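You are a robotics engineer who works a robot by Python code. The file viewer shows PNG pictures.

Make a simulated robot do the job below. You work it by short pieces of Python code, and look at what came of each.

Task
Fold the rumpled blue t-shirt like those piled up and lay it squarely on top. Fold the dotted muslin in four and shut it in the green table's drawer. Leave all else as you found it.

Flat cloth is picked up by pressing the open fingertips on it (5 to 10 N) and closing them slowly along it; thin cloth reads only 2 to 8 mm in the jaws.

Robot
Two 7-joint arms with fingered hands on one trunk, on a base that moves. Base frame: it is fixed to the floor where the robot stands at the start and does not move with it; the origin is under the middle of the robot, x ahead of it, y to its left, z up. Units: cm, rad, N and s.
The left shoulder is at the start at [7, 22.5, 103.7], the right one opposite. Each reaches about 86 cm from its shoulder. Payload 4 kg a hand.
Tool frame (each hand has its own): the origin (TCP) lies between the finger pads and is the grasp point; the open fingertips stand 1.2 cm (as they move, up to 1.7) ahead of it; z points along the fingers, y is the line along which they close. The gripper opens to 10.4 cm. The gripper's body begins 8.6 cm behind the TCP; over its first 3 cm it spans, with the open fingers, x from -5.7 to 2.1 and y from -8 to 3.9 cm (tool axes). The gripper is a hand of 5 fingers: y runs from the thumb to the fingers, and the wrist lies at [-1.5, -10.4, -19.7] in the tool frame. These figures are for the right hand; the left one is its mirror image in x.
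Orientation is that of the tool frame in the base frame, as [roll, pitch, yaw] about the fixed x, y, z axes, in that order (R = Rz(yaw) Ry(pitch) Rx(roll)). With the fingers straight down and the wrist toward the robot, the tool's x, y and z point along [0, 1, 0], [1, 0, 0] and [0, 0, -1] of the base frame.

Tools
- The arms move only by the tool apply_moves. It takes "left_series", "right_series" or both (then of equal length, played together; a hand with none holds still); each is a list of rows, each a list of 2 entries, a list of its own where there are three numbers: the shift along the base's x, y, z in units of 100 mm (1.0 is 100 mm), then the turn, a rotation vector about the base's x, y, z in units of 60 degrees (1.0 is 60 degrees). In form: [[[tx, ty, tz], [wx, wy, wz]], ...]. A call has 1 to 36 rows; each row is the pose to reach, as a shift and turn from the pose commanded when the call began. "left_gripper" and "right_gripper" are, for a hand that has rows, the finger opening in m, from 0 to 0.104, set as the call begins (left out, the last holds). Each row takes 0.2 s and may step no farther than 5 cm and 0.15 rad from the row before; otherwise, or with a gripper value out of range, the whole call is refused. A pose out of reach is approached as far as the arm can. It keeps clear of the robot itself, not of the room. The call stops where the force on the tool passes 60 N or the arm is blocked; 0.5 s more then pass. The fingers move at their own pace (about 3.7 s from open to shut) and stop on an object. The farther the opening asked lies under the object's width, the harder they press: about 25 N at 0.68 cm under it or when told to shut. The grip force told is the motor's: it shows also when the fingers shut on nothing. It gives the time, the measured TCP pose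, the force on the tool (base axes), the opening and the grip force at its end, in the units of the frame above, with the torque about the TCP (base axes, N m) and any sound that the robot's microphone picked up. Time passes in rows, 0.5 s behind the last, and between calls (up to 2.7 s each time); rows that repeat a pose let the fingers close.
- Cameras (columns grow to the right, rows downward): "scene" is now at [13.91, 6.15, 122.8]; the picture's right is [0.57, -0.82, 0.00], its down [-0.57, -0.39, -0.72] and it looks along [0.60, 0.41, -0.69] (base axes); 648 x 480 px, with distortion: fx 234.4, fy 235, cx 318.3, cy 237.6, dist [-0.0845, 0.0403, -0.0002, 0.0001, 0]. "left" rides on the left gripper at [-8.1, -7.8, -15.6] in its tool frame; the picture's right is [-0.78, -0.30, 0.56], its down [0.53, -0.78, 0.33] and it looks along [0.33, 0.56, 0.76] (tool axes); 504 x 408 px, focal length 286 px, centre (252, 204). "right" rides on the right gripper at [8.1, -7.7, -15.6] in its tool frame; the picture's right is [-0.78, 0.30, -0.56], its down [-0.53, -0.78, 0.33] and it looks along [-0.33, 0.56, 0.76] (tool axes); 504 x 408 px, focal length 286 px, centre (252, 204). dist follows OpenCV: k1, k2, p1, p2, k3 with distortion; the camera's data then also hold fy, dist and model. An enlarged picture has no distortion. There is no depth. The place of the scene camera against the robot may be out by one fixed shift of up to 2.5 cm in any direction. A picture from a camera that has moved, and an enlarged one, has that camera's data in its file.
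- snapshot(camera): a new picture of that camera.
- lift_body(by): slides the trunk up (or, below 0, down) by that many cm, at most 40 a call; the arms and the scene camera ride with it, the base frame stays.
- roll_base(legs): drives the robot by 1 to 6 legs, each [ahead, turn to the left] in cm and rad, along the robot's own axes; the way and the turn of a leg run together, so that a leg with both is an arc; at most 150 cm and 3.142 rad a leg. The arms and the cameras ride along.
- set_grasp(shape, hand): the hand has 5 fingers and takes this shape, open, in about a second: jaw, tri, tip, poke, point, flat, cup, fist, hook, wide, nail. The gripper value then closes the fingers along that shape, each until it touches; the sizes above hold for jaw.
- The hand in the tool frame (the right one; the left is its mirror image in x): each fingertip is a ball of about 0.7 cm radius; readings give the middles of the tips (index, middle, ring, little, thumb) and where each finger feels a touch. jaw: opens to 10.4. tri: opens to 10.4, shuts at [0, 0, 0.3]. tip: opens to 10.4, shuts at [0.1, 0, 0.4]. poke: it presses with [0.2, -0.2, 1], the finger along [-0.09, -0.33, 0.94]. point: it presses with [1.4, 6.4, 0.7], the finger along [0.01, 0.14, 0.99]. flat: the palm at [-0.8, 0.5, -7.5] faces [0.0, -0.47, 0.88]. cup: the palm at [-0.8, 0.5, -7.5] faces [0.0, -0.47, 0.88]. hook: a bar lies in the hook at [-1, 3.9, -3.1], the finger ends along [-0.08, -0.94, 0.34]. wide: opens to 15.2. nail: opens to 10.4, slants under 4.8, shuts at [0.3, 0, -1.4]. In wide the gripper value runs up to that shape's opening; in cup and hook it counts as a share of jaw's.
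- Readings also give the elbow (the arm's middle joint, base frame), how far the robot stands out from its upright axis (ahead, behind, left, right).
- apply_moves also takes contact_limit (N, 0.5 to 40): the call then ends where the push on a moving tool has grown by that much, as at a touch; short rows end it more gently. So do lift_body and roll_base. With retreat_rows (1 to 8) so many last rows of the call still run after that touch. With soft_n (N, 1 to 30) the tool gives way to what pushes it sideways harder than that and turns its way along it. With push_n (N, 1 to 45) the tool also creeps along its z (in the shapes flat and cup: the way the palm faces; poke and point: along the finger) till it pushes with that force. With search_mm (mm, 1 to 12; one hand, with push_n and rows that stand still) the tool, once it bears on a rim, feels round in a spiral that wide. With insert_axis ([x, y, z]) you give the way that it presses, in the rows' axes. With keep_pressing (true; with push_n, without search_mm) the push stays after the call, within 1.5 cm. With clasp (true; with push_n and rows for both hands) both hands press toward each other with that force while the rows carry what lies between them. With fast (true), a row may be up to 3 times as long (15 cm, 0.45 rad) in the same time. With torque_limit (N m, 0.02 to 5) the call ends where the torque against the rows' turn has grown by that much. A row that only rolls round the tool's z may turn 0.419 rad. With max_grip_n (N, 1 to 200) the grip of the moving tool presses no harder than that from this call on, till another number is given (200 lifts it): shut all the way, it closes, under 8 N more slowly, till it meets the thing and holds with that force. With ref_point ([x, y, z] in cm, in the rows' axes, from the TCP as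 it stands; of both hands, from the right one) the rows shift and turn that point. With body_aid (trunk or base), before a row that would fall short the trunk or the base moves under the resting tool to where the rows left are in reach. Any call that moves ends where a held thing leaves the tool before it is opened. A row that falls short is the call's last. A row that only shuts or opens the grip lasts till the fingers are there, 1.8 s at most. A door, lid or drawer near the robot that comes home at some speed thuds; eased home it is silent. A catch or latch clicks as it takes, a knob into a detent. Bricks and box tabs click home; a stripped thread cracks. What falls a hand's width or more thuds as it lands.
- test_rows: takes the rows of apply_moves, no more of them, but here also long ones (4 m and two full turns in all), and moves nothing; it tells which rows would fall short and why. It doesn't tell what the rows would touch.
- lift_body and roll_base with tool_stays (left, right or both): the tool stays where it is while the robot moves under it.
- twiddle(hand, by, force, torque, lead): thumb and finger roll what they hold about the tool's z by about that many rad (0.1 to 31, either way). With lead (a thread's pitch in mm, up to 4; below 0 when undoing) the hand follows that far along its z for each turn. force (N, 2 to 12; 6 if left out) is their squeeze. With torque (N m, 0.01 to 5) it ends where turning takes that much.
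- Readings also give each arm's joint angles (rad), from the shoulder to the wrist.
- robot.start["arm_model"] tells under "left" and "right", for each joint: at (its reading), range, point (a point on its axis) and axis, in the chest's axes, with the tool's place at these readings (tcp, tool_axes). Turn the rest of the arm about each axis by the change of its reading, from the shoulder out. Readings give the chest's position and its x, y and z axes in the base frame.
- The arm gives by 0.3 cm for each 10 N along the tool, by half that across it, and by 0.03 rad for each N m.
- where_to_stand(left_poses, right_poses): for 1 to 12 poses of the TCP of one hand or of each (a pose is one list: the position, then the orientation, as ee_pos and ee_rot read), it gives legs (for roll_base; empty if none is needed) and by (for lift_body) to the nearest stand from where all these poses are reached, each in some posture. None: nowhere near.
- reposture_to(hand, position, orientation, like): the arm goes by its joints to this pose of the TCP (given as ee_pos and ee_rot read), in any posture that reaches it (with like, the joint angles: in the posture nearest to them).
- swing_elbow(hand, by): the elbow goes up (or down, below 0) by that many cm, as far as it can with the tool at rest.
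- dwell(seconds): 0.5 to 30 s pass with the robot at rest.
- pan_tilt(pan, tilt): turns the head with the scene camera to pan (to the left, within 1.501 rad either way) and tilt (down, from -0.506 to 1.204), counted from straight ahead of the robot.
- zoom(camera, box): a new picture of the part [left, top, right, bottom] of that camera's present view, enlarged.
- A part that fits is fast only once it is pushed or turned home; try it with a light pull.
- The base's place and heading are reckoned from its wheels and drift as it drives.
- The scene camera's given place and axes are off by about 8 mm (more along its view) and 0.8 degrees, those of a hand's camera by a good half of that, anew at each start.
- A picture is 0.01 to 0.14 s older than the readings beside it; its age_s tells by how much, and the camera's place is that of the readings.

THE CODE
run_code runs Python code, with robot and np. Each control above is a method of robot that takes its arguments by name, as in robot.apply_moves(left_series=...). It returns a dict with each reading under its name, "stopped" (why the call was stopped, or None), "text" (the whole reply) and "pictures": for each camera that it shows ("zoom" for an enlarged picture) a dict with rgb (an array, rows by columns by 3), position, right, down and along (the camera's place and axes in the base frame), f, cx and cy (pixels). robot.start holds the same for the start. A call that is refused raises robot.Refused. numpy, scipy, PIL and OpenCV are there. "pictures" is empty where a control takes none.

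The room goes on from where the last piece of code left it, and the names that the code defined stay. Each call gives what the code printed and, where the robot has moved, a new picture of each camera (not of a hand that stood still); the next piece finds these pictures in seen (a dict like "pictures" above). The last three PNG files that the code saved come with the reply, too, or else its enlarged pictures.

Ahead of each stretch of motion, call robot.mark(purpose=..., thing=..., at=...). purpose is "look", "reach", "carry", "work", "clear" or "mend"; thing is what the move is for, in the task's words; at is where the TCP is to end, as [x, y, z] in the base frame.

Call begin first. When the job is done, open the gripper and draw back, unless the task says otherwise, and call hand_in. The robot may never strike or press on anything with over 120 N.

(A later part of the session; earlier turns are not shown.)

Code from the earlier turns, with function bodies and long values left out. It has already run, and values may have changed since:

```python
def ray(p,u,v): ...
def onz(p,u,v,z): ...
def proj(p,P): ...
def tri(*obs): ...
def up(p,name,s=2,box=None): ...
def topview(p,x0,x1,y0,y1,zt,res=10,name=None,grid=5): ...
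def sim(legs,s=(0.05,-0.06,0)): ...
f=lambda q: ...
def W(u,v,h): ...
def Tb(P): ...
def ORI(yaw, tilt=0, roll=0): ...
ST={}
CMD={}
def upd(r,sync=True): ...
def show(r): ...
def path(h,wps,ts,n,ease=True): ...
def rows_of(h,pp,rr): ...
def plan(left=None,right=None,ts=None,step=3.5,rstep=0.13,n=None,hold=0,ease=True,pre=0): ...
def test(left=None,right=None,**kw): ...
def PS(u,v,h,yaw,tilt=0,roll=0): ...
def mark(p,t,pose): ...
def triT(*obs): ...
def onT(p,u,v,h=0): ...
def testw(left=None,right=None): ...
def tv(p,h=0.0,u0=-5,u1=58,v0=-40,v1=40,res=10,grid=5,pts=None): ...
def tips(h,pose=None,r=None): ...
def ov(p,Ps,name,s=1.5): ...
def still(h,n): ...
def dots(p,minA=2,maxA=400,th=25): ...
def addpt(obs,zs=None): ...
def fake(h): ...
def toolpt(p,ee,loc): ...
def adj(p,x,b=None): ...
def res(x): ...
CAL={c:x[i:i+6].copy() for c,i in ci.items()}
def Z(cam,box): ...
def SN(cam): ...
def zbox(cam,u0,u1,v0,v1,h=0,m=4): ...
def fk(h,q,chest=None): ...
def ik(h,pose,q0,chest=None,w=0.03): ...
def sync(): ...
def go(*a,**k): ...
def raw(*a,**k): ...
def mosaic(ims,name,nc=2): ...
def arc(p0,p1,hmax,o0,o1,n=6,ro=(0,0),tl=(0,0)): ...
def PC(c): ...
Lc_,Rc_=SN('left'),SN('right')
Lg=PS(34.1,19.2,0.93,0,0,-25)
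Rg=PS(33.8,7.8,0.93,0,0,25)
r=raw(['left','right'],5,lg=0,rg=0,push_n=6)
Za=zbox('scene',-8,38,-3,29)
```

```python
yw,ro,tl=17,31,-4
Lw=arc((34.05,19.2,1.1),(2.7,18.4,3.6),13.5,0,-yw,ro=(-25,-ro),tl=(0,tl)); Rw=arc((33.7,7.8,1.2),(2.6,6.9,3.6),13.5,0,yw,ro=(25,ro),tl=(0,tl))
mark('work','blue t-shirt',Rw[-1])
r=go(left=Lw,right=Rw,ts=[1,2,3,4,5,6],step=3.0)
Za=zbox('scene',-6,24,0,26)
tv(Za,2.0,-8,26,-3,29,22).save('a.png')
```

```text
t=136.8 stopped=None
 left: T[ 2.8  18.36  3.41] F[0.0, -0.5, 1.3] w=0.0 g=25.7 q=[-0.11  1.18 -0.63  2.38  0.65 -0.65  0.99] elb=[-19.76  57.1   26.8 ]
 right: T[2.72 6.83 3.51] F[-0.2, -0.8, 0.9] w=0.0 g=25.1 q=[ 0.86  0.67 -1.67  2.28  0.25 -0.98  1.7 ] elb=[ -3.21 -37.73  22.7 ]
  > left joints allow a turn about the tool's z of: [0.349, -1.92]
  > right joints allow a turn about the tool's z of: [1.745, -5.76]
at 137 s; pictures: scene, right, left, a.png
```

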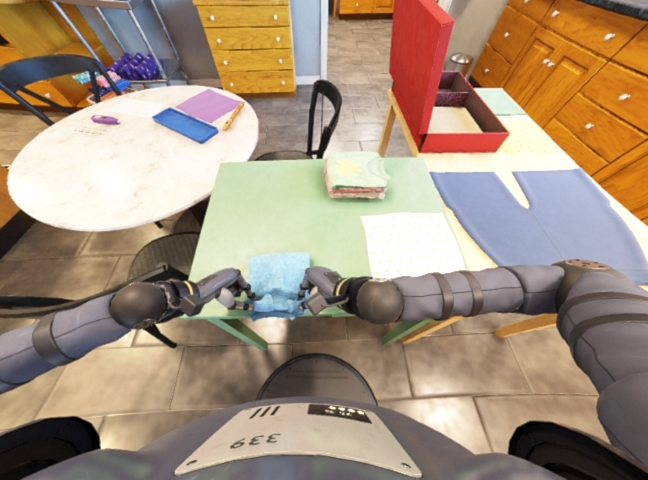

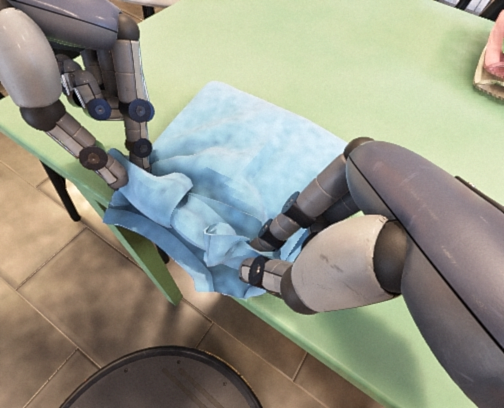

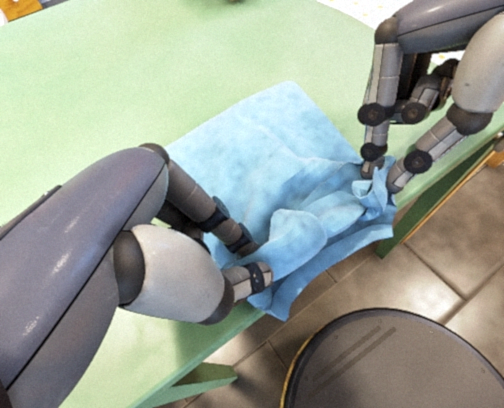

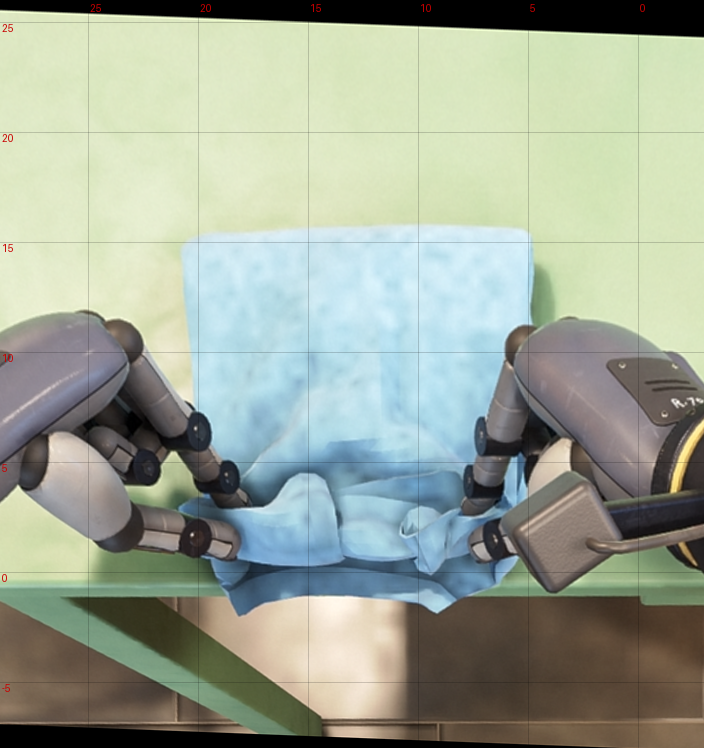

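```python
def sym(u,h,yw,tl,ro,vl=18.5,vr=7.0): return PS(u,vl,h,-yw,tl,-ro),PS(u-0.1,vr,h,yw,tl,ro)
seq=[sym(6,8.5,15,-4,30),sym(13,13,10,-2,28,18.7,7.2),sym(21.5,13,5,0,27,19,7.5),sym(16,12,8,5,28,18.8,7.3),sym(10,8,12,14,29),sym(6.3,3.8,15,22,30,18.5,6.8)]
Lw=[s[0] for s in seq]; Rw=[s[1] for s in seq]
mark('mend','blue t-shirt',Rw[-1])
r=go(left=Lw,right=Rw,ts=[1,2,3.2,4.3,5.3,6.3],step=2.8)
Za=zbox('scene',-6,24,0,26)
tv(Za,2.0,-8,26,-3,29,22).save('a.png')
```

```text
t=142.9 stopped=None
 left: T[ 6.2  18.52  3.8 ] F[-0.2, -1.8, 1.2] w=0.0 g=24.9 q=[-0.5   1.   -0.35  2.29  0.14 -0.23  1.01] elb=[-27.08  54.72  23.5 ]
 right: T[6.08 6.78 3.73] F[-0.6, -1.0, 1.3] w=0.0 g=24.9 q=[ 0.65  0.72 -1.66  2.22 -0.48 -0.86  1.84] elb=[ -7.91 -38.77  19.7 ]
  > left joints allow a turn about the tool's z of: [4.887, -1.745]
  > right joints allow a turn about the tool's z of: [1.92, -5.411]
at 143 s; pictures: scene, right, left, a.png
```

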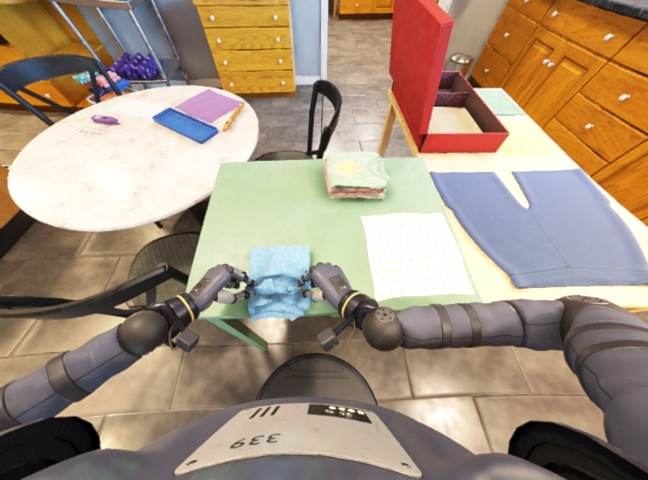

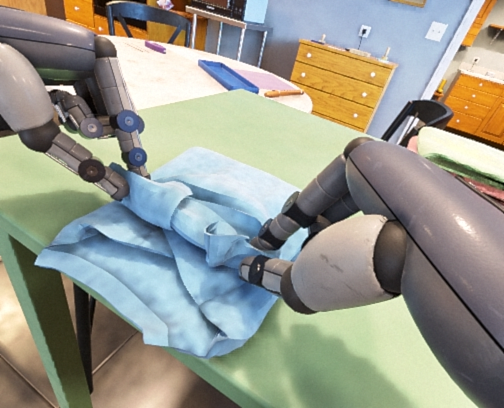

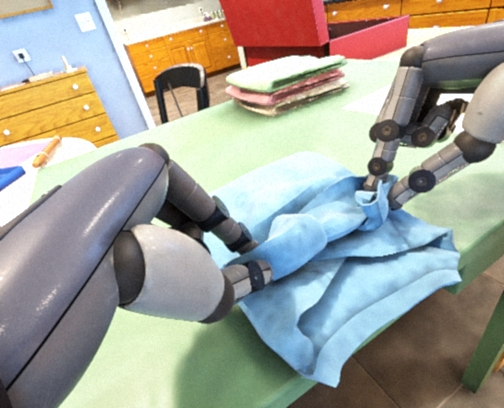

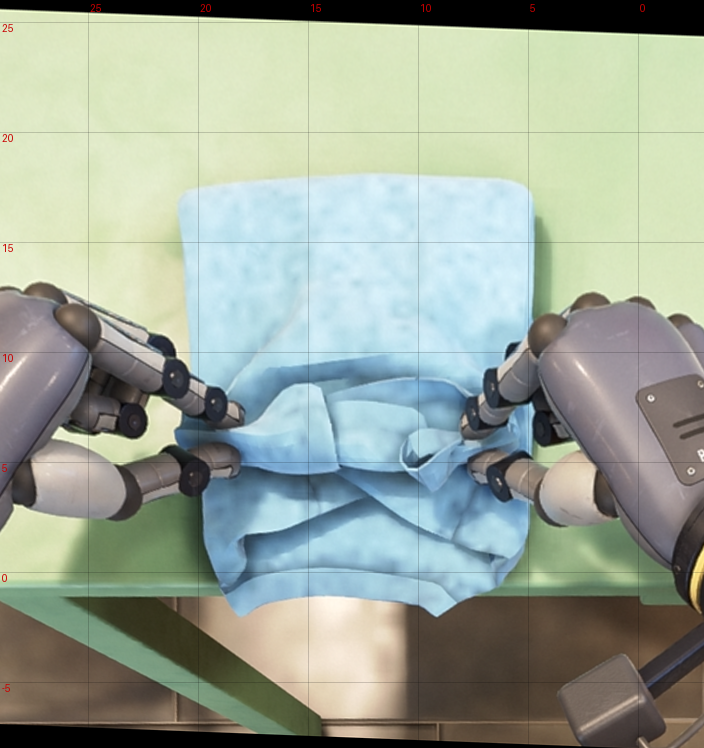

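```python
seq=[sym(5.6,3.7,15,20,30,18.5,6.8),sym(3,3.5,15,12,30,18.4,6.9),sym(-0.8,3.2,17,2,30,18.4,6.9),sym(-2.2,4.5,22,-3,30,20,5.3),sym(1,8,40,-5,22,24,1)]
Lw=[s[0] for s in seq]; Rw=[s[1] for s in seq]
mark('work','blue t-shirt',Rw[2])
r=go(left=Lw,right=Rw,lg=2.4,rg=2.4,ts=[3,6,10,12,16],n=16,ease=False)
Za=zbox('scene',-6,24,0,26)
tv(Za,2.0,-8,26,-3,29,22).save('a.png')
```

```text
t=146.8 stopped=None
 left: T[ 1.09 24.04  8.  ] F[0.6, 0.0, -0.4] w=2.62 g=0.1 q=[ 0.    1.48 -0.56  2.4   1.31 -0.64  0.27] elb=[-18.06  59.78  36.5 ]
 right: T[0.96 0.98 8.  ] F[0.8, 0.9, 0.7] w=2.57 g=0.1 q=[ 1.29  0.83 -1.86  2.39  0.73 -0.78  1.2 ] elb=[ -1.18 -41.86  33.3 ]
  > left joints allow a turn about the tool's z of: [3.665, -0.349]
  > right joints allow a turn about the tool's z of: [1.92, -0.524]
at 147 s; pictures: scene, right, left, a.png
```

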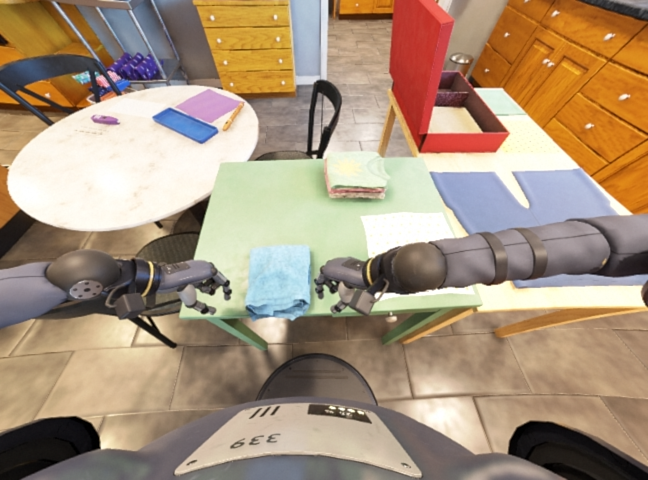

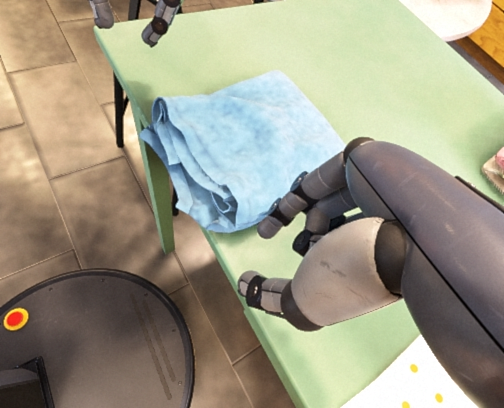

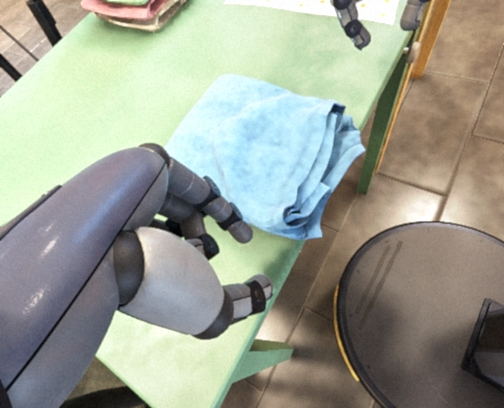

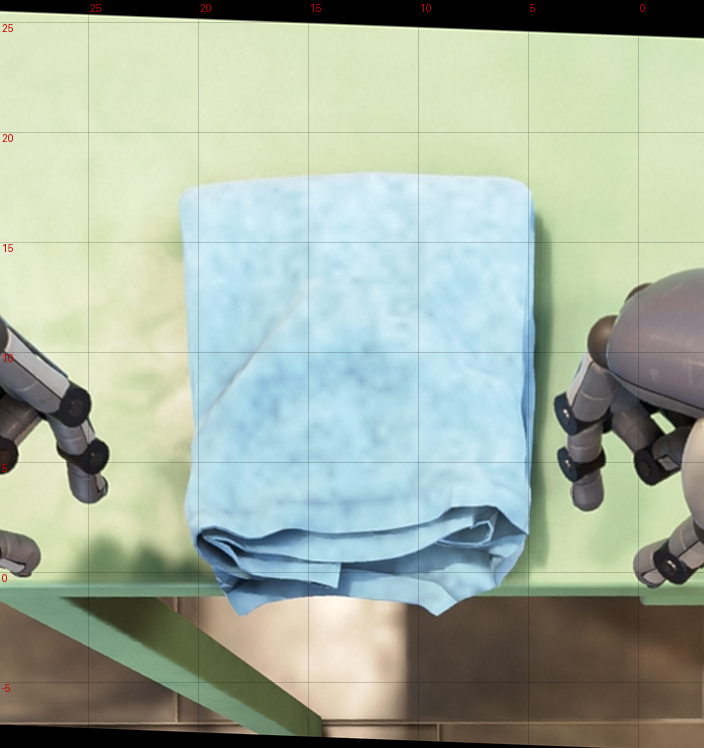

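```python
Zb=Z('right',[125,55,350,245]); Zc=Z('left',[160,60,380,250])
```

```text
at 147 s; pictures: 220_zoom.png, 221_zoom.png
```

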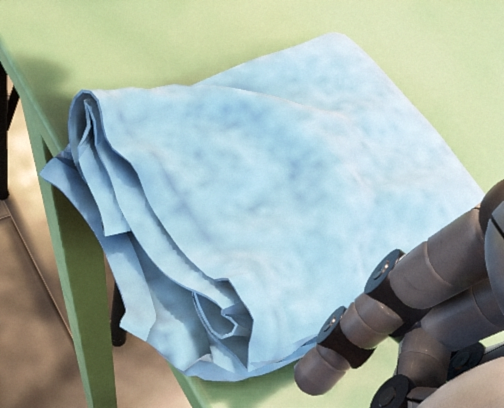

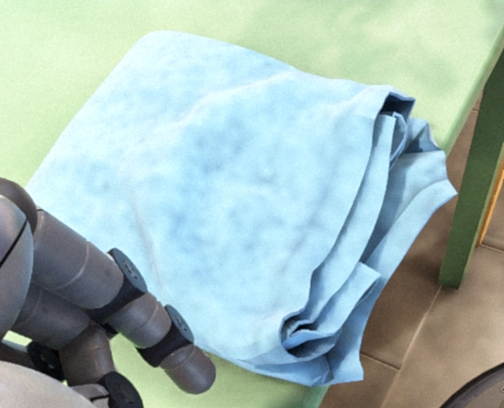

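```python
print('neckL',triT((Zb,40,175),(Zc,363,379)),'neckR',triT((Zb,143,341),(Zc,458,194)))
print('flapL corner',triT((Zb,106,238),(Zc,380,274)))
print('hem top L',triT((Zb,85,91),(Zc,282,325)),'hem top R',triT((Zb,228,279),(Zc,389,92)),'hem R side',triT((Zb,247,370),(Zc,414,99)))
```

```text
neckL (array([-1.39, 18.51,  0.7 ]), [0.03, 0.03]) neckR (array([-1.13,  8.47,  0.84]), [0.29, 0.29])
flapL corner (array([-0.07, 13.85,  0.99]), [0.03, 0.03])
hem top L (array([ 1.52, 19.15,  4.52]), [0.06, 0.06]) hem top R (array([2.42, 7.75, 5.1 ]), [0.03, 0.03]) hem R side (array([2.25, 4.93, 2.  ]), [0.05, 0.05])
at 147 s; pictures: none, as the robot has not moved
```

```python
def pair(cu,cv,h,head,tl,ro,sep=10.8,dy=0):
    a=np.radians(head); n=np.array([-np.sin(a),np.cos(a)])*sep/2
    return PS(cu+n[0],cv+n[1],h,head-dy,tl,-ro),PS(cu-n[0],cv-n[1],h,head+dy,tl,ro)
for ro,dy,tl in((25,0,-5),(22,12,-5),(15,25,-5)):
    seq=[pair(9.9,6.3,8,-90,tl,ro,dy=dy),pair(9.9,6.3,1.2,-90,tl,ro,dy=dy),pair(10.5,12,19,-90,0,ro,dy=dy),pair(25,5,25,-45,10,ro,dy=dy),pair(42,-7,24,-10,25,ro,dy=dy),pair(52,-9.8,21,0,32,ro,dy=dy),pair(38.3,-9.8,7,0,35,ro,dy=dy)]
    print(ro,dy); testw(left=[PS(14,18,9,-65,-5,-23)]+[s[0] for s in seq],right=[PS(3,3,9,-30,-5,23)]+[s[1] for s in seq])
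```

```text
25 0
right hand would fall short: row 2, 3, 4, 5 (row 2: joint 6, 7 at its end (1 is at the shoulder); short by 3.0 cm and 0.838 rad; another posture of the arm reaches the last pose; with body_aid the robot looks for a place from which the rows are in reach)
22 12
right hand would fall short: row 2, 3, 4, 5 (row 2: joint 6, 7 at its end (1 is at the shoulder); short by 2.8 cm and 0.628 rad; another posture of the arm reaches the last pose; with body_aid the robot looks for a place from which the rows are in reach)
15 25
right hand would fall short: row 2, 3, 4, 5 (row 2: joint 6, 7 at its end (1 is at the shoulder); short by 2.0 cm and 0.349 rad; another posture of the arm reaches the last pose; with body_aid the robot looks for a place from which the rows are in reach)
at 147 s; pictures: scene
```

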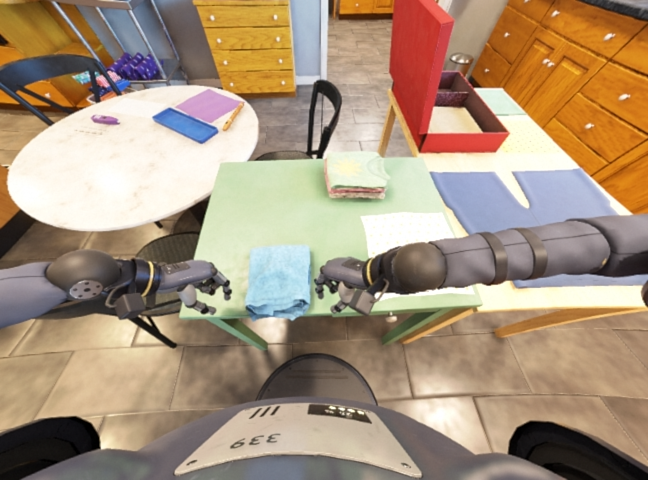

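```python
qR=np.array(ST['right_joint angles']); qL=np.array(ST['left_joint angles'])
for yaw in(-45,-60,-75,-90):
    for tl in(-5,-25):
        for ro in(0,20):
            q,e=ik('right',PS(4.5,6.3,1.2,yaw,tl,ro),np.array([0.6,0.6,-1.3,2,0,-1.3,2.2]))
            print(yaw,tl,ro,q,e,Tb(fk('right',q)[2][3]))
```

```text
-45 -5 0 [ 1.09  0.03 -1.82  1.91  0.78 -2.01  2.66] 0.0 [  6.33 -18.17  24.86]
-45 -5 20 [ 0.34  0.18 -1.35  2.09 -0.3  -2.01  2.08] 0.0 [-11.45 -22.25   9.73]
-45 -25 0 [ 0.68  0.21 -1.3   1.97  0.57 -2.01  2.18] 0.0 [ -2.03 -23.58  15.4 ]
-45 -25 20 [ 0.51  0.33 -1.29  2.16  0.25 -1.82  2.31] 0.0 [ -7.19 -27.53  12.97]
-60 -5 0 [ 1.13 -0.02 -1.83  1.83  0.97 -2.01  2.92] 0.0 [  6.93 -16.6   26.1 ]
-60 -5 20 [ 0.06 -0.02 -1.12  2.   -0.67 -2.01  1.95] 0.0 [-19.93 -15.48   7.63]
-60 -25 0 [ 0.75  0.21 -1.37  1.95  0.68 -2.01  2.52] 0.0 [ -0.51 -23.63  16.75]
-60 -25 20 [ 0.42  0.25 -1.24  2.13  0.12 -1.96  2.47] 0.0 [ -9.37 -24.65  11.03]
-75 -5 0 [ 1.1  -0.01 -1.75  1.73  1.05 -2.01  3.  ] 1.84 [  6.5  -16.92  25.23]
-75 -5 20 [-0.07 -0.2  -1.    1.9  -0.9  -2.01  2.  ] 0.0 [-23.76  -9.7    8.47]
-75 -25 0 [ 0.78  0.2  -1.4   1.94  0.77 -2.01  2.83] 0.0 [  0.35 -23.38  17.53]
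-75 -25 20 [ 0.04 -0.01 -0.95  2.09 -0.37 -2.01  2.23] 0.0 [-20.36 -16.06   7.56]
-90 -5 0 [ 1.04  0.02 -1.64  1.61  1.09 -2.01  3.  ] 4.74 [  5.63 -17.63  23.62]
-90 -5 20 [-0.15 -0.37 -0.88  1.78 -1.08 -2.01  2.12] 0.0 [-25.65  -4.54  10.38]
-90 -25 0 [ 0.73  0.2  -1.34  1.92  0.77 -2.01  3.  ] 1.15 [ -0.91 -23.52  16.36]
-90 -25 20 [-0.09 -0.17 -0.88  2.03 -0.6  -2.01  2.3 ] 0.0 [-24.03 -10.84   8.21]
at 147 s; pictures: none, as the robot has not moved
```

```python
Lg=PS(15.0,6.75,1.0,-88,-2,-10)
mark('reach','blue t-shirt',Lg)
r=go(left=[PS(9,19,9.5,-60,-4,-17),PS(14.6,8.5,7,-85,-2,-11),PS(15,6.75,4.2,-88,-2,-10)],lg=4.1,step=3)
Lc_=PC('left'); tv(Lc_,1.5,5,22,-2,15,30,grid=1).save('a.png')
print([Tb(x) for x in tips('left')[[0,4]]])
```

```text
t=149.7 stopped=None
 left: T[14.96  6.65  4.1 ] F[2.9, -0.7, 1.9] w=4.15 g=0.1 q=[ 0.72  0.49 -0.93  1.7   1.33 -1.35 -0.55] elb=[ 0.14 40.29 18.8 ]
 right: T[1.02 0.97 7.99] F[0.5, 0.8, -0.7] w=2.57 g=0.0 q=[ 1.29  0.83 -1.86  2.39  0.73 -0.78  1.2 ] elb=[ -1.18 -41.86  33.3 ]
  > left joints allow a turn about the tool's z of: [2.618, -1.745]
[array([15.05,  3.97,  3.72]), array([14.73,  9.41,  4.  ])]
at 150 s; pictures: scene, left, a.png
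```

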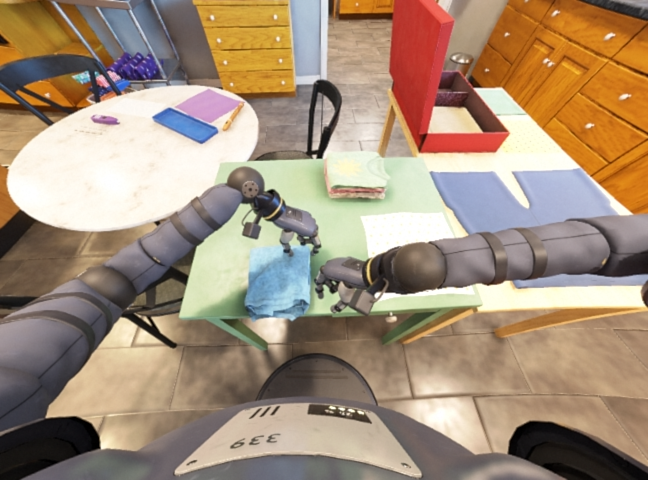

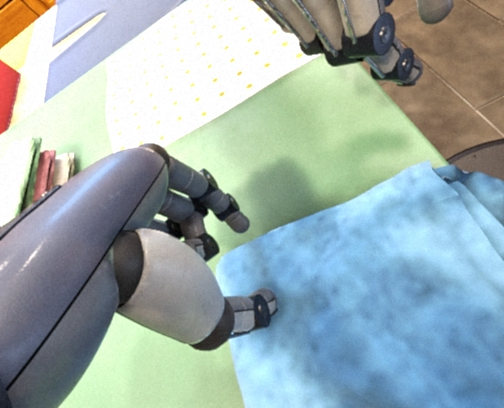

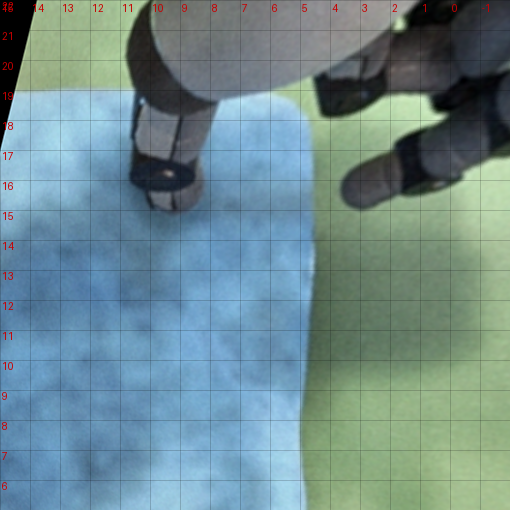

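```python
Lg=PS(15.0,6.55,1.05,-88,-1,-10)
mark('work','blue t-shirt',Lg)
r=go(left=[PS(15,6.55,2.2,-88,-1,-10),Lg],ts=[2,4],n=4,ease=False,quiet=True)
r=raw(['left'],5,lg=0,push_n=7)
print(r['left_fingertips'])
Zc=Z('left',[180,170,350,340]); Zb=PC('right'); up(Zb,'a.png',1.5)
```

```text
t=155.0 stopped=None
 left: T[15.07  6.65  1.58] F[1.6, 0.9, 6.7] w=0.0 g=25.3 q=[ 0.68  0.48 -0.94  1.66  1.31 -1.29 -0.61] elb=[-0.78 40.22 17.9 ]
 right: T[0.97 1.   8.01] F[0.3, 0.5, -0.8] w=2.57 g=0.0 q=[ 1.29  0.83 -1.86  2.39  0.73 -0.78  1.2 ] elb=[ -1.18 -41.86  33.3 ]
  > left joints allow a turn about the tool's z of: [2.618, -2.094]
[[-0.19, 0.1, 0.28], [0.75, -0.14, -5.89], [2.5, -0.66, -6.45], [3.7, -0.62, -7.0], [0.02, -1.63, 0.31]]
at 155 s; pictures: scene, left, a.png
```

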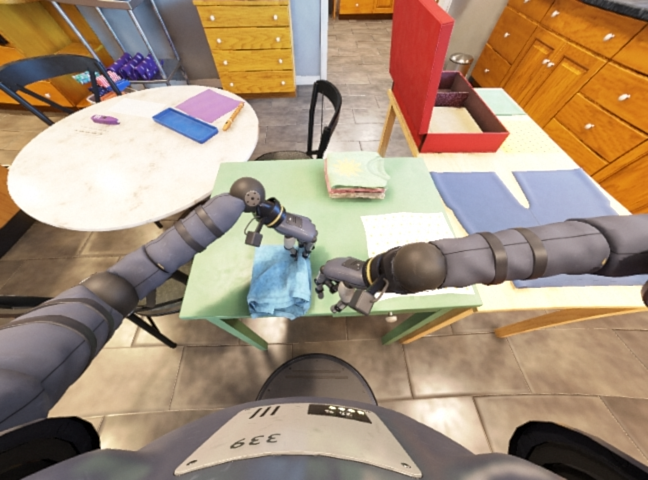

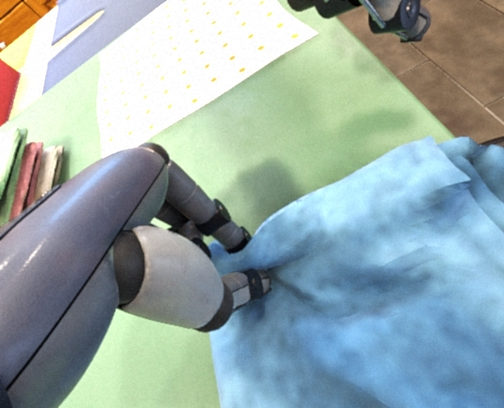

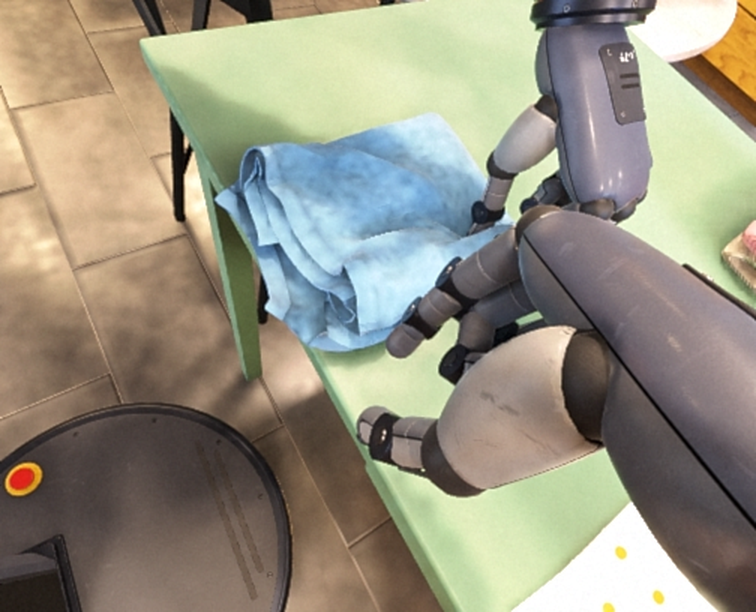

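```python
Lw=[];Rw=[]
for k in range(1,7):
    t=k/6; th=np.radians(16+90*t); t0=np.radians(16)
    Lw.append(PS(15.05+15.8*(np.sin(th)-np.sin(t0)),6.65+15.8*(np.cos(t0)-np.cos(th)),2.1,-88+88*t,-1,-10-15*t))
    s=max(0,(t-0.2)/0.8)
    Rw.append(PS(1+20*s,1+7*s**2-2*np.sin(np.pi*s),8+2*np.sin(np.pi*t)+1*t,40-35*s,-5+4*s,22+3*s))
mark('work','blue t-shirt',Lw[-1])
r=go(left=Lw,right=Rw,ts=[1,2,3,4,5,6],step=2.2,rstep=0.1)
Za=zbox('scene',2,34,0,34)
tv(Za,2.0,0,34,0,34,22).save('a.png')
```

```text
t=159.8 stopped=None
 left: T[25.82 26.17  2.13] F[-1.5, -0.1, 0.8] w=0.0 g=25.2 q=[ 0.26  0.8  -0.45  1.79  0.83 -0.91  0.66] elb=[-12.25  49.65  18.1 ]
 right: T[21.03  7.99  9.02] F[0.0, -1.6, 0.0] w=2.57 g=0.1 q=[ 1.24  0.48 -1.64  1.91  0.6  -1.    1.7 ] elb=[  5.11 -32.56  30.5 ]
  > left joints allow a turn about the tool's z of: [3.142, -2.618]
  > right joints allow a turn about the tool's z of: [2.094, -6.283]
at 160 s; pictures: scene, right, left, a.png
```

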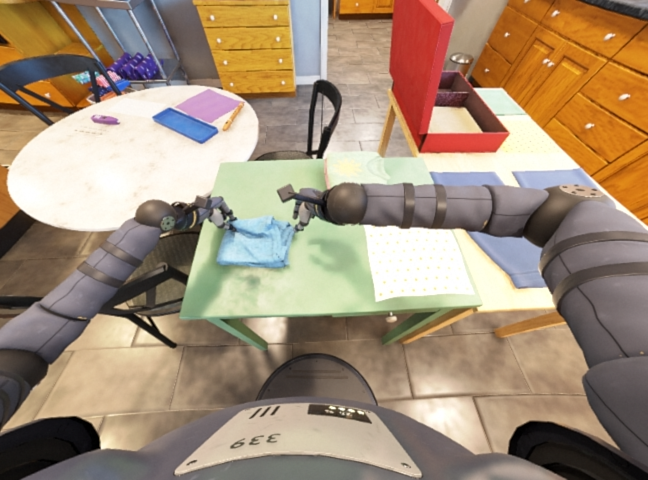

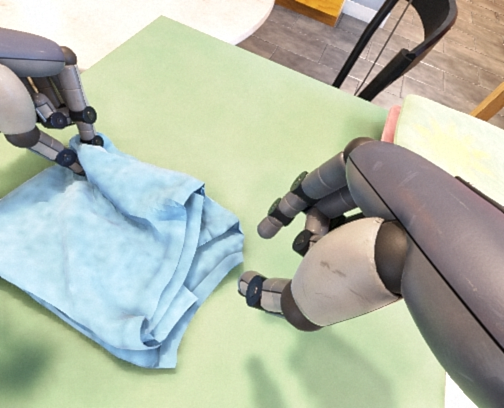

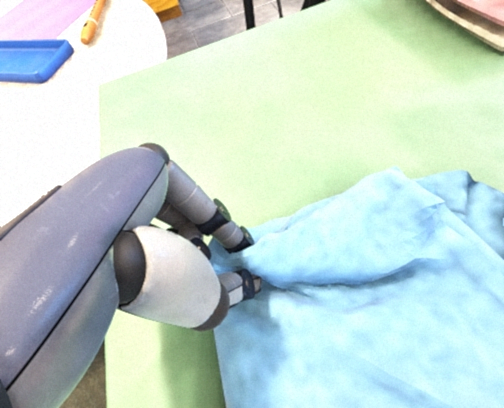

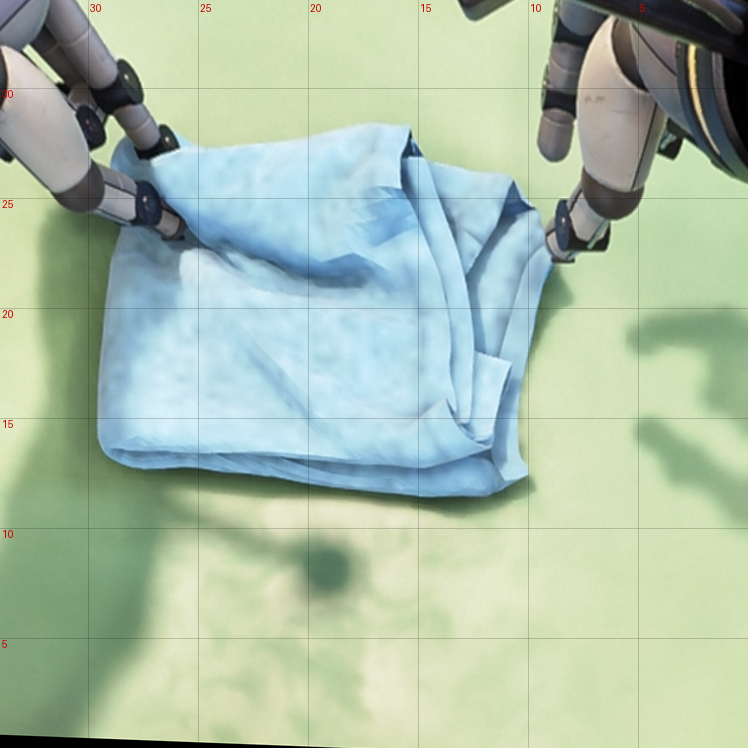

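```python
Zb=Z('right',[60,120,260,290]); Zc=Z('left',[300,140,504,310]); Zs=zbox('scene',19,31,7,24,2)
```

```text
at 161 s; pictures: 241_zoom.png, 242_zoom.png, 244_zoom.png
```

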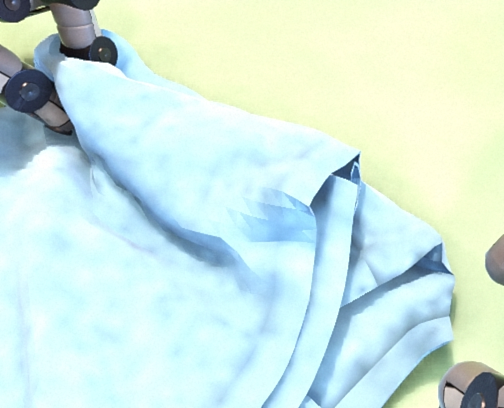

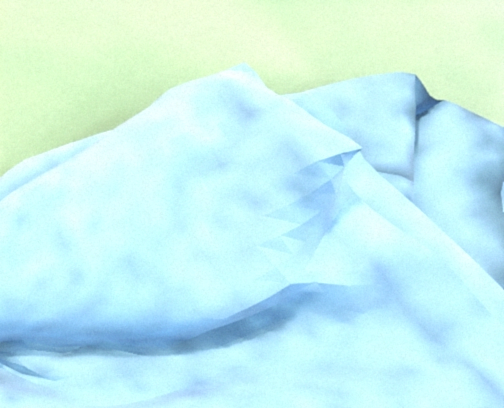

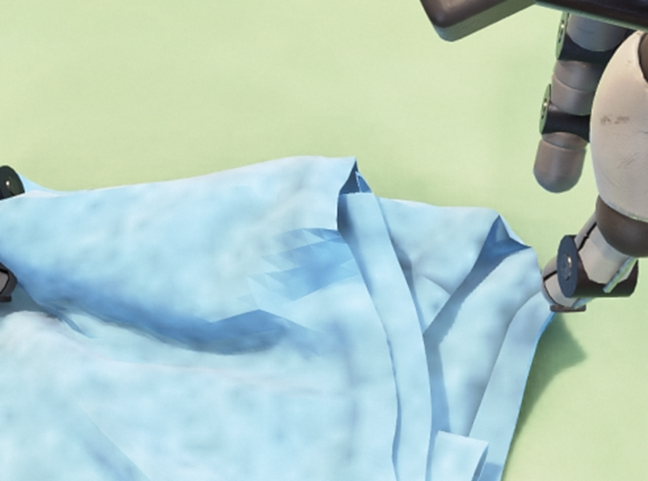

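```python
print('hem corner',triT((Zb,360,153),(Zc,246,65),(Zs,356,156)),triT((Zb,360,153),(Zc,246,65)))
print('hem kink',triT((Zb,309,206),(Zc,362,151),(Zs,337,229)))
print('shoulder top',triT((Zb,442,240),(Zc,415,74),(Zs,500,214)))
print('shoulder low',triT((Zb,452,273),(Zc,440,100),(Zs,532,246)))
for h in(1,2): print(onT(Zs,400,201,h),onT(Zs,460,207,h),onT(Zc,60,149,h),onT(Zb,150,70,h))
```

```text
hem corner (array([27.53, 15.18,  3.18]), [0.17, 0.02, 0.18]) (array([27.48, 15.27,  3.38]), [0.04, 0.04])
hem kink (array([23.6 , 15.25,  4.74]), [0.22, 0.03, 0.19])
shoulder top (array([26.12, 10.71,  1.89]), [0.21, 0.06, 0.22])
shoulder low (array([25.58,  9.8 ,  0.76]), [0.18, 0.08, 0.19])
[27.17 13.95  1.  ] [26.86 12.    1.  ] [28.29 20.2   1.  ] [28.43 26.    1.  ]
[26.43 13.77  2.  ] [26.12 11.85  2.  ] [27.75 20.47  2.  ] [27.82 25.34  2.  ]
at 161 s; pictures: none, as the robot has not moved
```

```python
Rg=PS(26.0,16.5,1.15,0,-5,28)
Rw=[PS(25.3,13.5,8,2,-4,27),PS(26,16.3,5,0,-5,28),Rg]
L0=CMD['left']
def pr2(cu,cv,h,tl,ro=27,sep=9.7): return PS(cu,cv+sep/2,h,0,tl,-ro),PS(cu,cv-sep/2,h,0,tl,ro)
seq=[pr2(24,21,11,0),pr2(22,19,21,8),pr2(36,4,25,22),pr2(52,-9.5,21.5,32),pr2(38.3,-9.5,7,35)]
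testw(left=[L0]*3+[s[0] for s in seq],right=Rw+[s[1] for s in seq])
mark('reach','blue t-shirt',Rg)
r=go(right=Rw,rg=4.2,step=1.8)
Zb=Z('right',[170,170,340,340])
```

```text
every row is in reach
t=163.6 stopped=None
 left: T[25.78 26.12  2.16] F[-0.8, 0.2, 0.7] w=0.0 g=24.7 q=[ 0.27  0.79 -0.45  1.79  0.83 -0.91  0.66] elb=[-12.15  49.64  18.1 ]
 right: T[26.   16.47  1.33] F[-0.8, -1.6, 4.4] w=4.17 g=0.1 q=[ 1.12  0.16 -1.65  1.41  0.58 -0.85  1.73] elb=[  6.57 -22.46  26.  ]
  > right joints allow a turn about the tool's z of: [1.396, -1.92]
at 164 s; pictures: scene, right, 248_zoom.png
```

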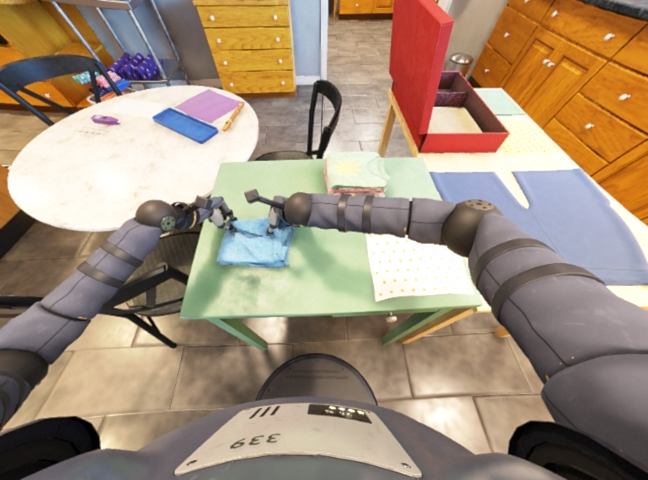

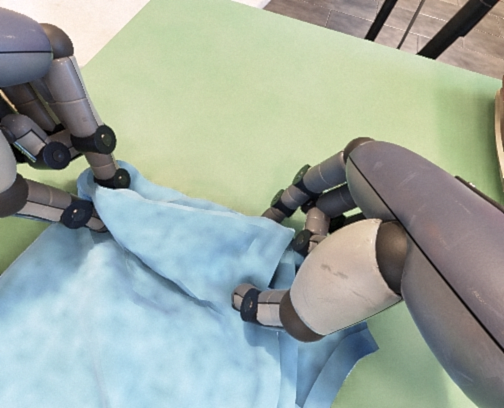

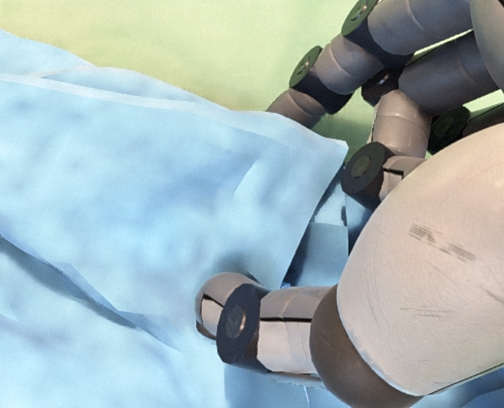

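```python
mark('work','blue t-shirt',Rg)
r=raw(['right'],5,rg=0,push_n=7)
print(r['right_fingertips'])
Zb=Z('right',[170,170,340,340])
a,b=pr2(24.3,21.3,8.5,0)
mark('carry','blue t-shirt',b)
r=go(left=[a],right=[b],step=1.6)
Za=zbox('scene',6,34,4,34,2)
```

```text
t=167.1 stopped=None
 left: T[25.79 26.13  2.13] F[-1.0, -0.3, 1.1] w=0.0 g=25.1 q=[ 0.27  0.79 -0.45  1.79  0.83 -0.91  0.66] elb=[-12.15  49.64  18.1 ]
 right: T[25.89 16.65  1.29] F[-2.0, -1.2, 6.8] w=0.0 g=24.9 q=[ 1.11  0.16 -1.65  1.41  0.58 -0.85  1.73] elb=[  6.58 -22.37  25.9 ]
  > right joints allow a turn about the tool's z of: [1.396, -1.92]
[[0.17, -0.02, 0.3], [-0.93, -0.27, -5.85], [-2.51, -0.5, -6.5], [-3.77, -0.67, -7.03], [0.25, -1.85, 0.28]]
t=169.2 stopped=None
 left: T[24.41 26.2   8.47] F[-0.9, -2.1, -1.7] w=0.0 g=25.7 q=[ 0.27  0.88 -0.37  1.95  0.91 -1.    0.74] elb=[-12.56  51.72  20.2 ]
 right: T[24.41 16.41  8.35] F[1.0, -0.3, 0.1] w=0.0 g=24.9 q=[ 1.19  0.21 -1.6   1.65  0.52 -1.05  1.8 ] elb=[  7.36 -23.99  28.4 ]
  > left joints allow a turn about the tool's z of: [3.316, -2.443]
  > right joints allow a turn about the tool's z of: [1.92, -2.793]
at 169 s; pictures: scene, right, left, 251_zoom.png, 255_zoom.png
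```

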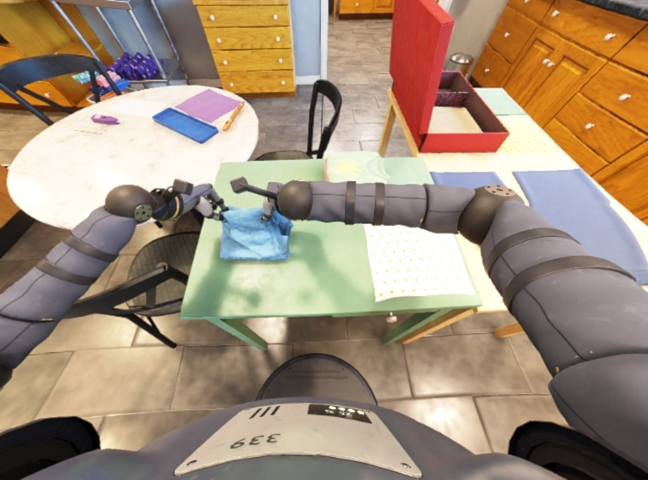

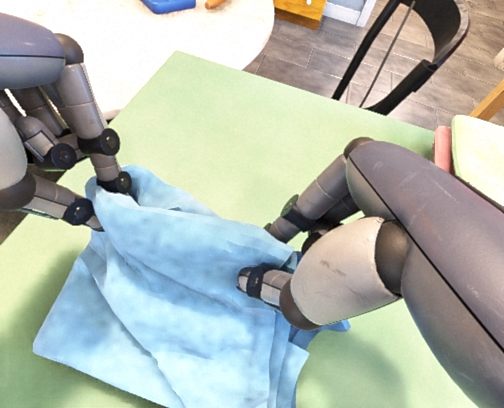

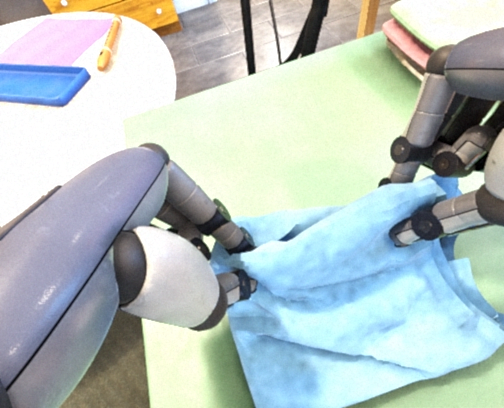

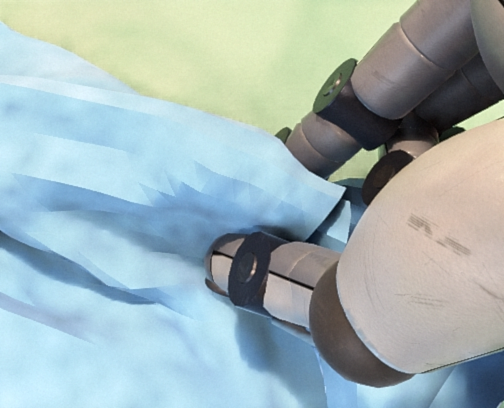

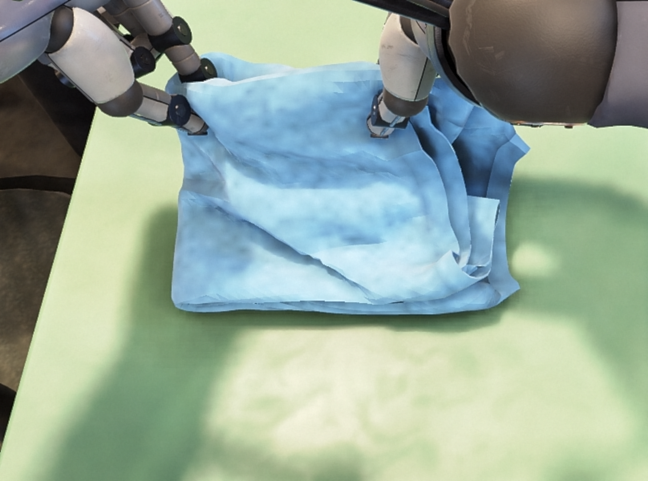

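```python
seq=[pr2(21,20.5,14.5,3),pr2(21.5,17,21.5,8),pr2(36,3,24.5,20),pr2(51.5,-9.9,22,28)]
mark('carry','blue t-shirt',seq[-1][1])
r=go(left=[s[0] for s in seq],right=[s[1] for s in seq],step=3.0)
Za=zbox('scene',34,58,-26,3,10,m=22)
```

```text
t=175.3 stopped=None
 left: T[51.47 -5.33 21.96] F[-1.0, -3.7, 0.6] w=0.0 g=25.6 q=[ 1.13 -0.05 -0.8   0.84  0.27 -0.6   0.9 ] elb=[ 9.13 22.73 27.7 ]
 right: T[ 51.51 -14.81  21.99] F[-0.7, 0.1, 2.0] w=0.0 g=25.2 q=[ 1.51  0.56 -1.77  1.    1.69 -0.13  0.41] elb=[  5.48 -34.84  38.5 ]
  > left joints allow a turn about the tool's z of: [0.349, -0.873]
  > right joints allow a turn about the tool's z of: [0.0, 0.0]
at 175 s; pictures: scene, right, left, 260_zoom.png
```

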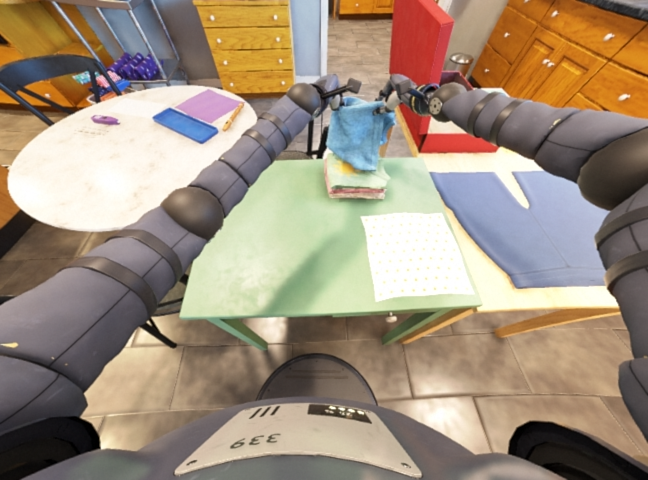

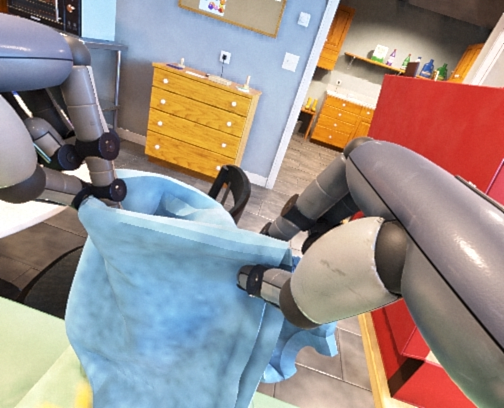

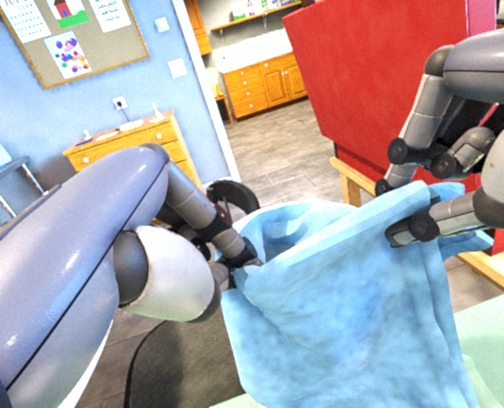

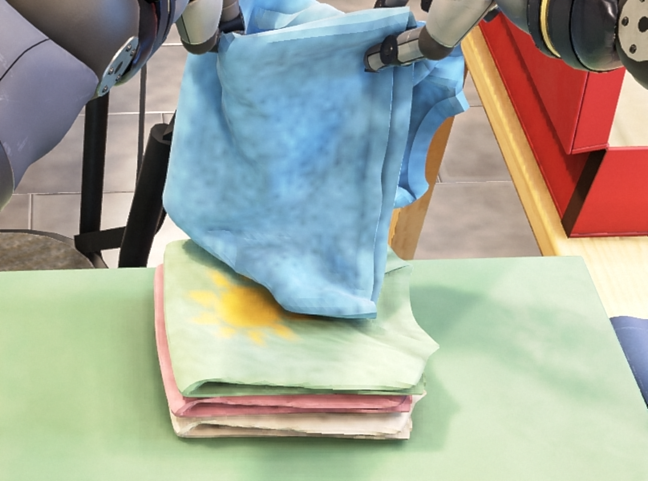

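```python
seq=[pr2(50.6,-9.8,19,28),pr2(48,-9.8,15.5,29),pr2(44.5,-9.8,12,30)]
mark('carry','blue t-shirt',seq[-1][1])
r=go(left=[s[0] for s in seq],right=[s[1] for s in seq],step=1.5)
Za=zbox('scene',34,58,-26,3,8,m=16)
```

```text
t=178.3 stopped=None
 left: T[44.51 -4.77 12.04] F[-0.5, -4.6, 1.0] w=0.0 g=25.0 q=[ 0.81  0.04 -0.83  1.15 -0.07 -0.59  1.14] elb=[ 3.85 26.02 18.7 ]
 right: T[ 44.5  -14.48  11.99] F[-1.0, 1.1, 1.8] w=0.0 g=24.7 q=[ 0.99  0.67 -1.18  1.28  0.64 -0.23  0.96] elb=[ -0.72 -37.99  26.3 ]
  > left joints allow a turn about the tool's z of: [1.571, -0.698]
  > right joints allow a turn about the tool's z of: [2.443, -1.222]
at 179 s; pictures: scene, right, left, 265_zoom.png
```

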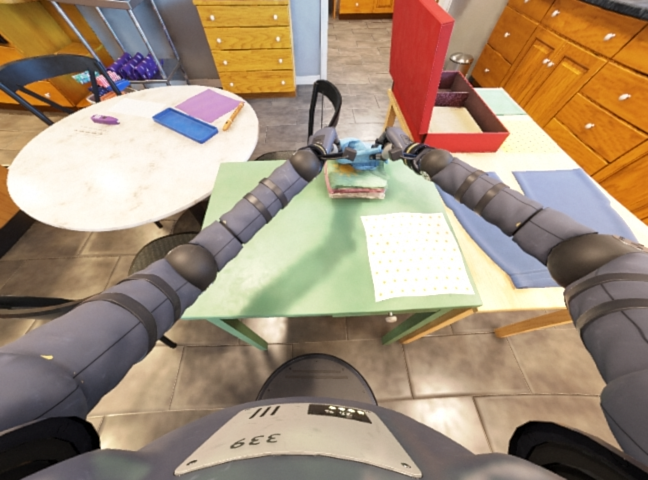

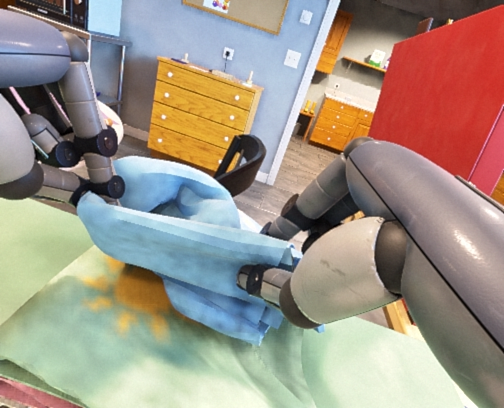

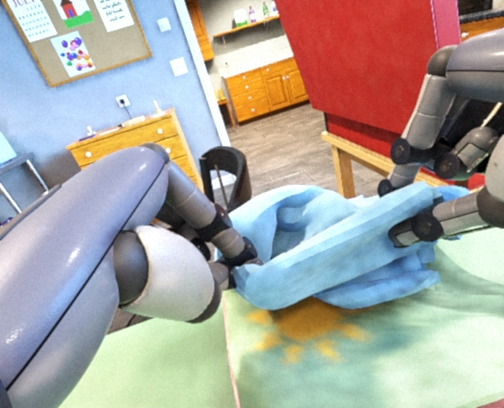

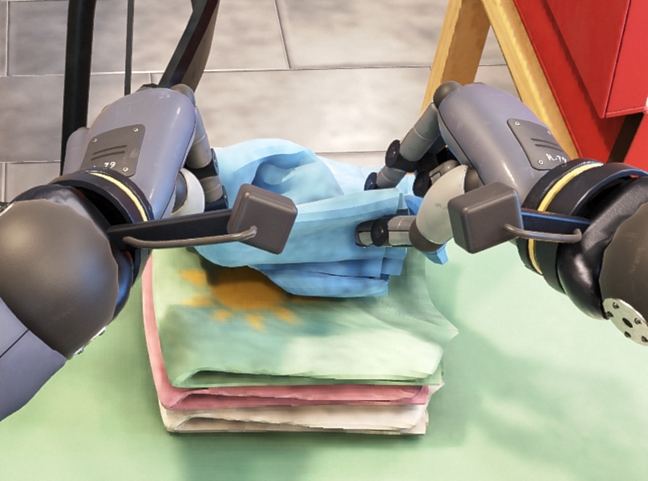

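```python
seq=[pr2(41,-9.8,9.3,32),pr2(38.6,-9.8,7.2,35)]
mark('carry','blue t-shirt',seq[-1][1])
r=go(left=[s[0] for s in seq],right=[s[1] for s in seq],step=1.3)
Za=zbox('scene',34,58,-26,3,6,m=10)
```

```text
t=180.9 stopped=None
 left: T[38.5  -4.93  7.41] F[-1.0, -3.9, 3.2] w=0.0 g=25.2 q=[ 0.56  0.05 -0.79  1.31 -0.43 -0.53  1.26] elb=[-2.33 26.6  13.3 ]
 right: T[ 38.56 -14.72   7.6 ] F[-1.2, -0.4, 5.9] w=0.0 g=24.8 q=[ 0.58  0.67 -0.81  1.46  0.29 -0.18  0.97] elb=[ -7.78 -37.88  18.9 ]
  > left joints allow a turn about the tool's z of: [5.76, -0.349]
  > right joints allow a turn about the tool's z of: [3.665, -5.236]
  right_touch: [None, None, None, None, [-0.44, -1.79, 1.04]]
at 181 s; pictures: scene, right, left, 270_zoom.png
```

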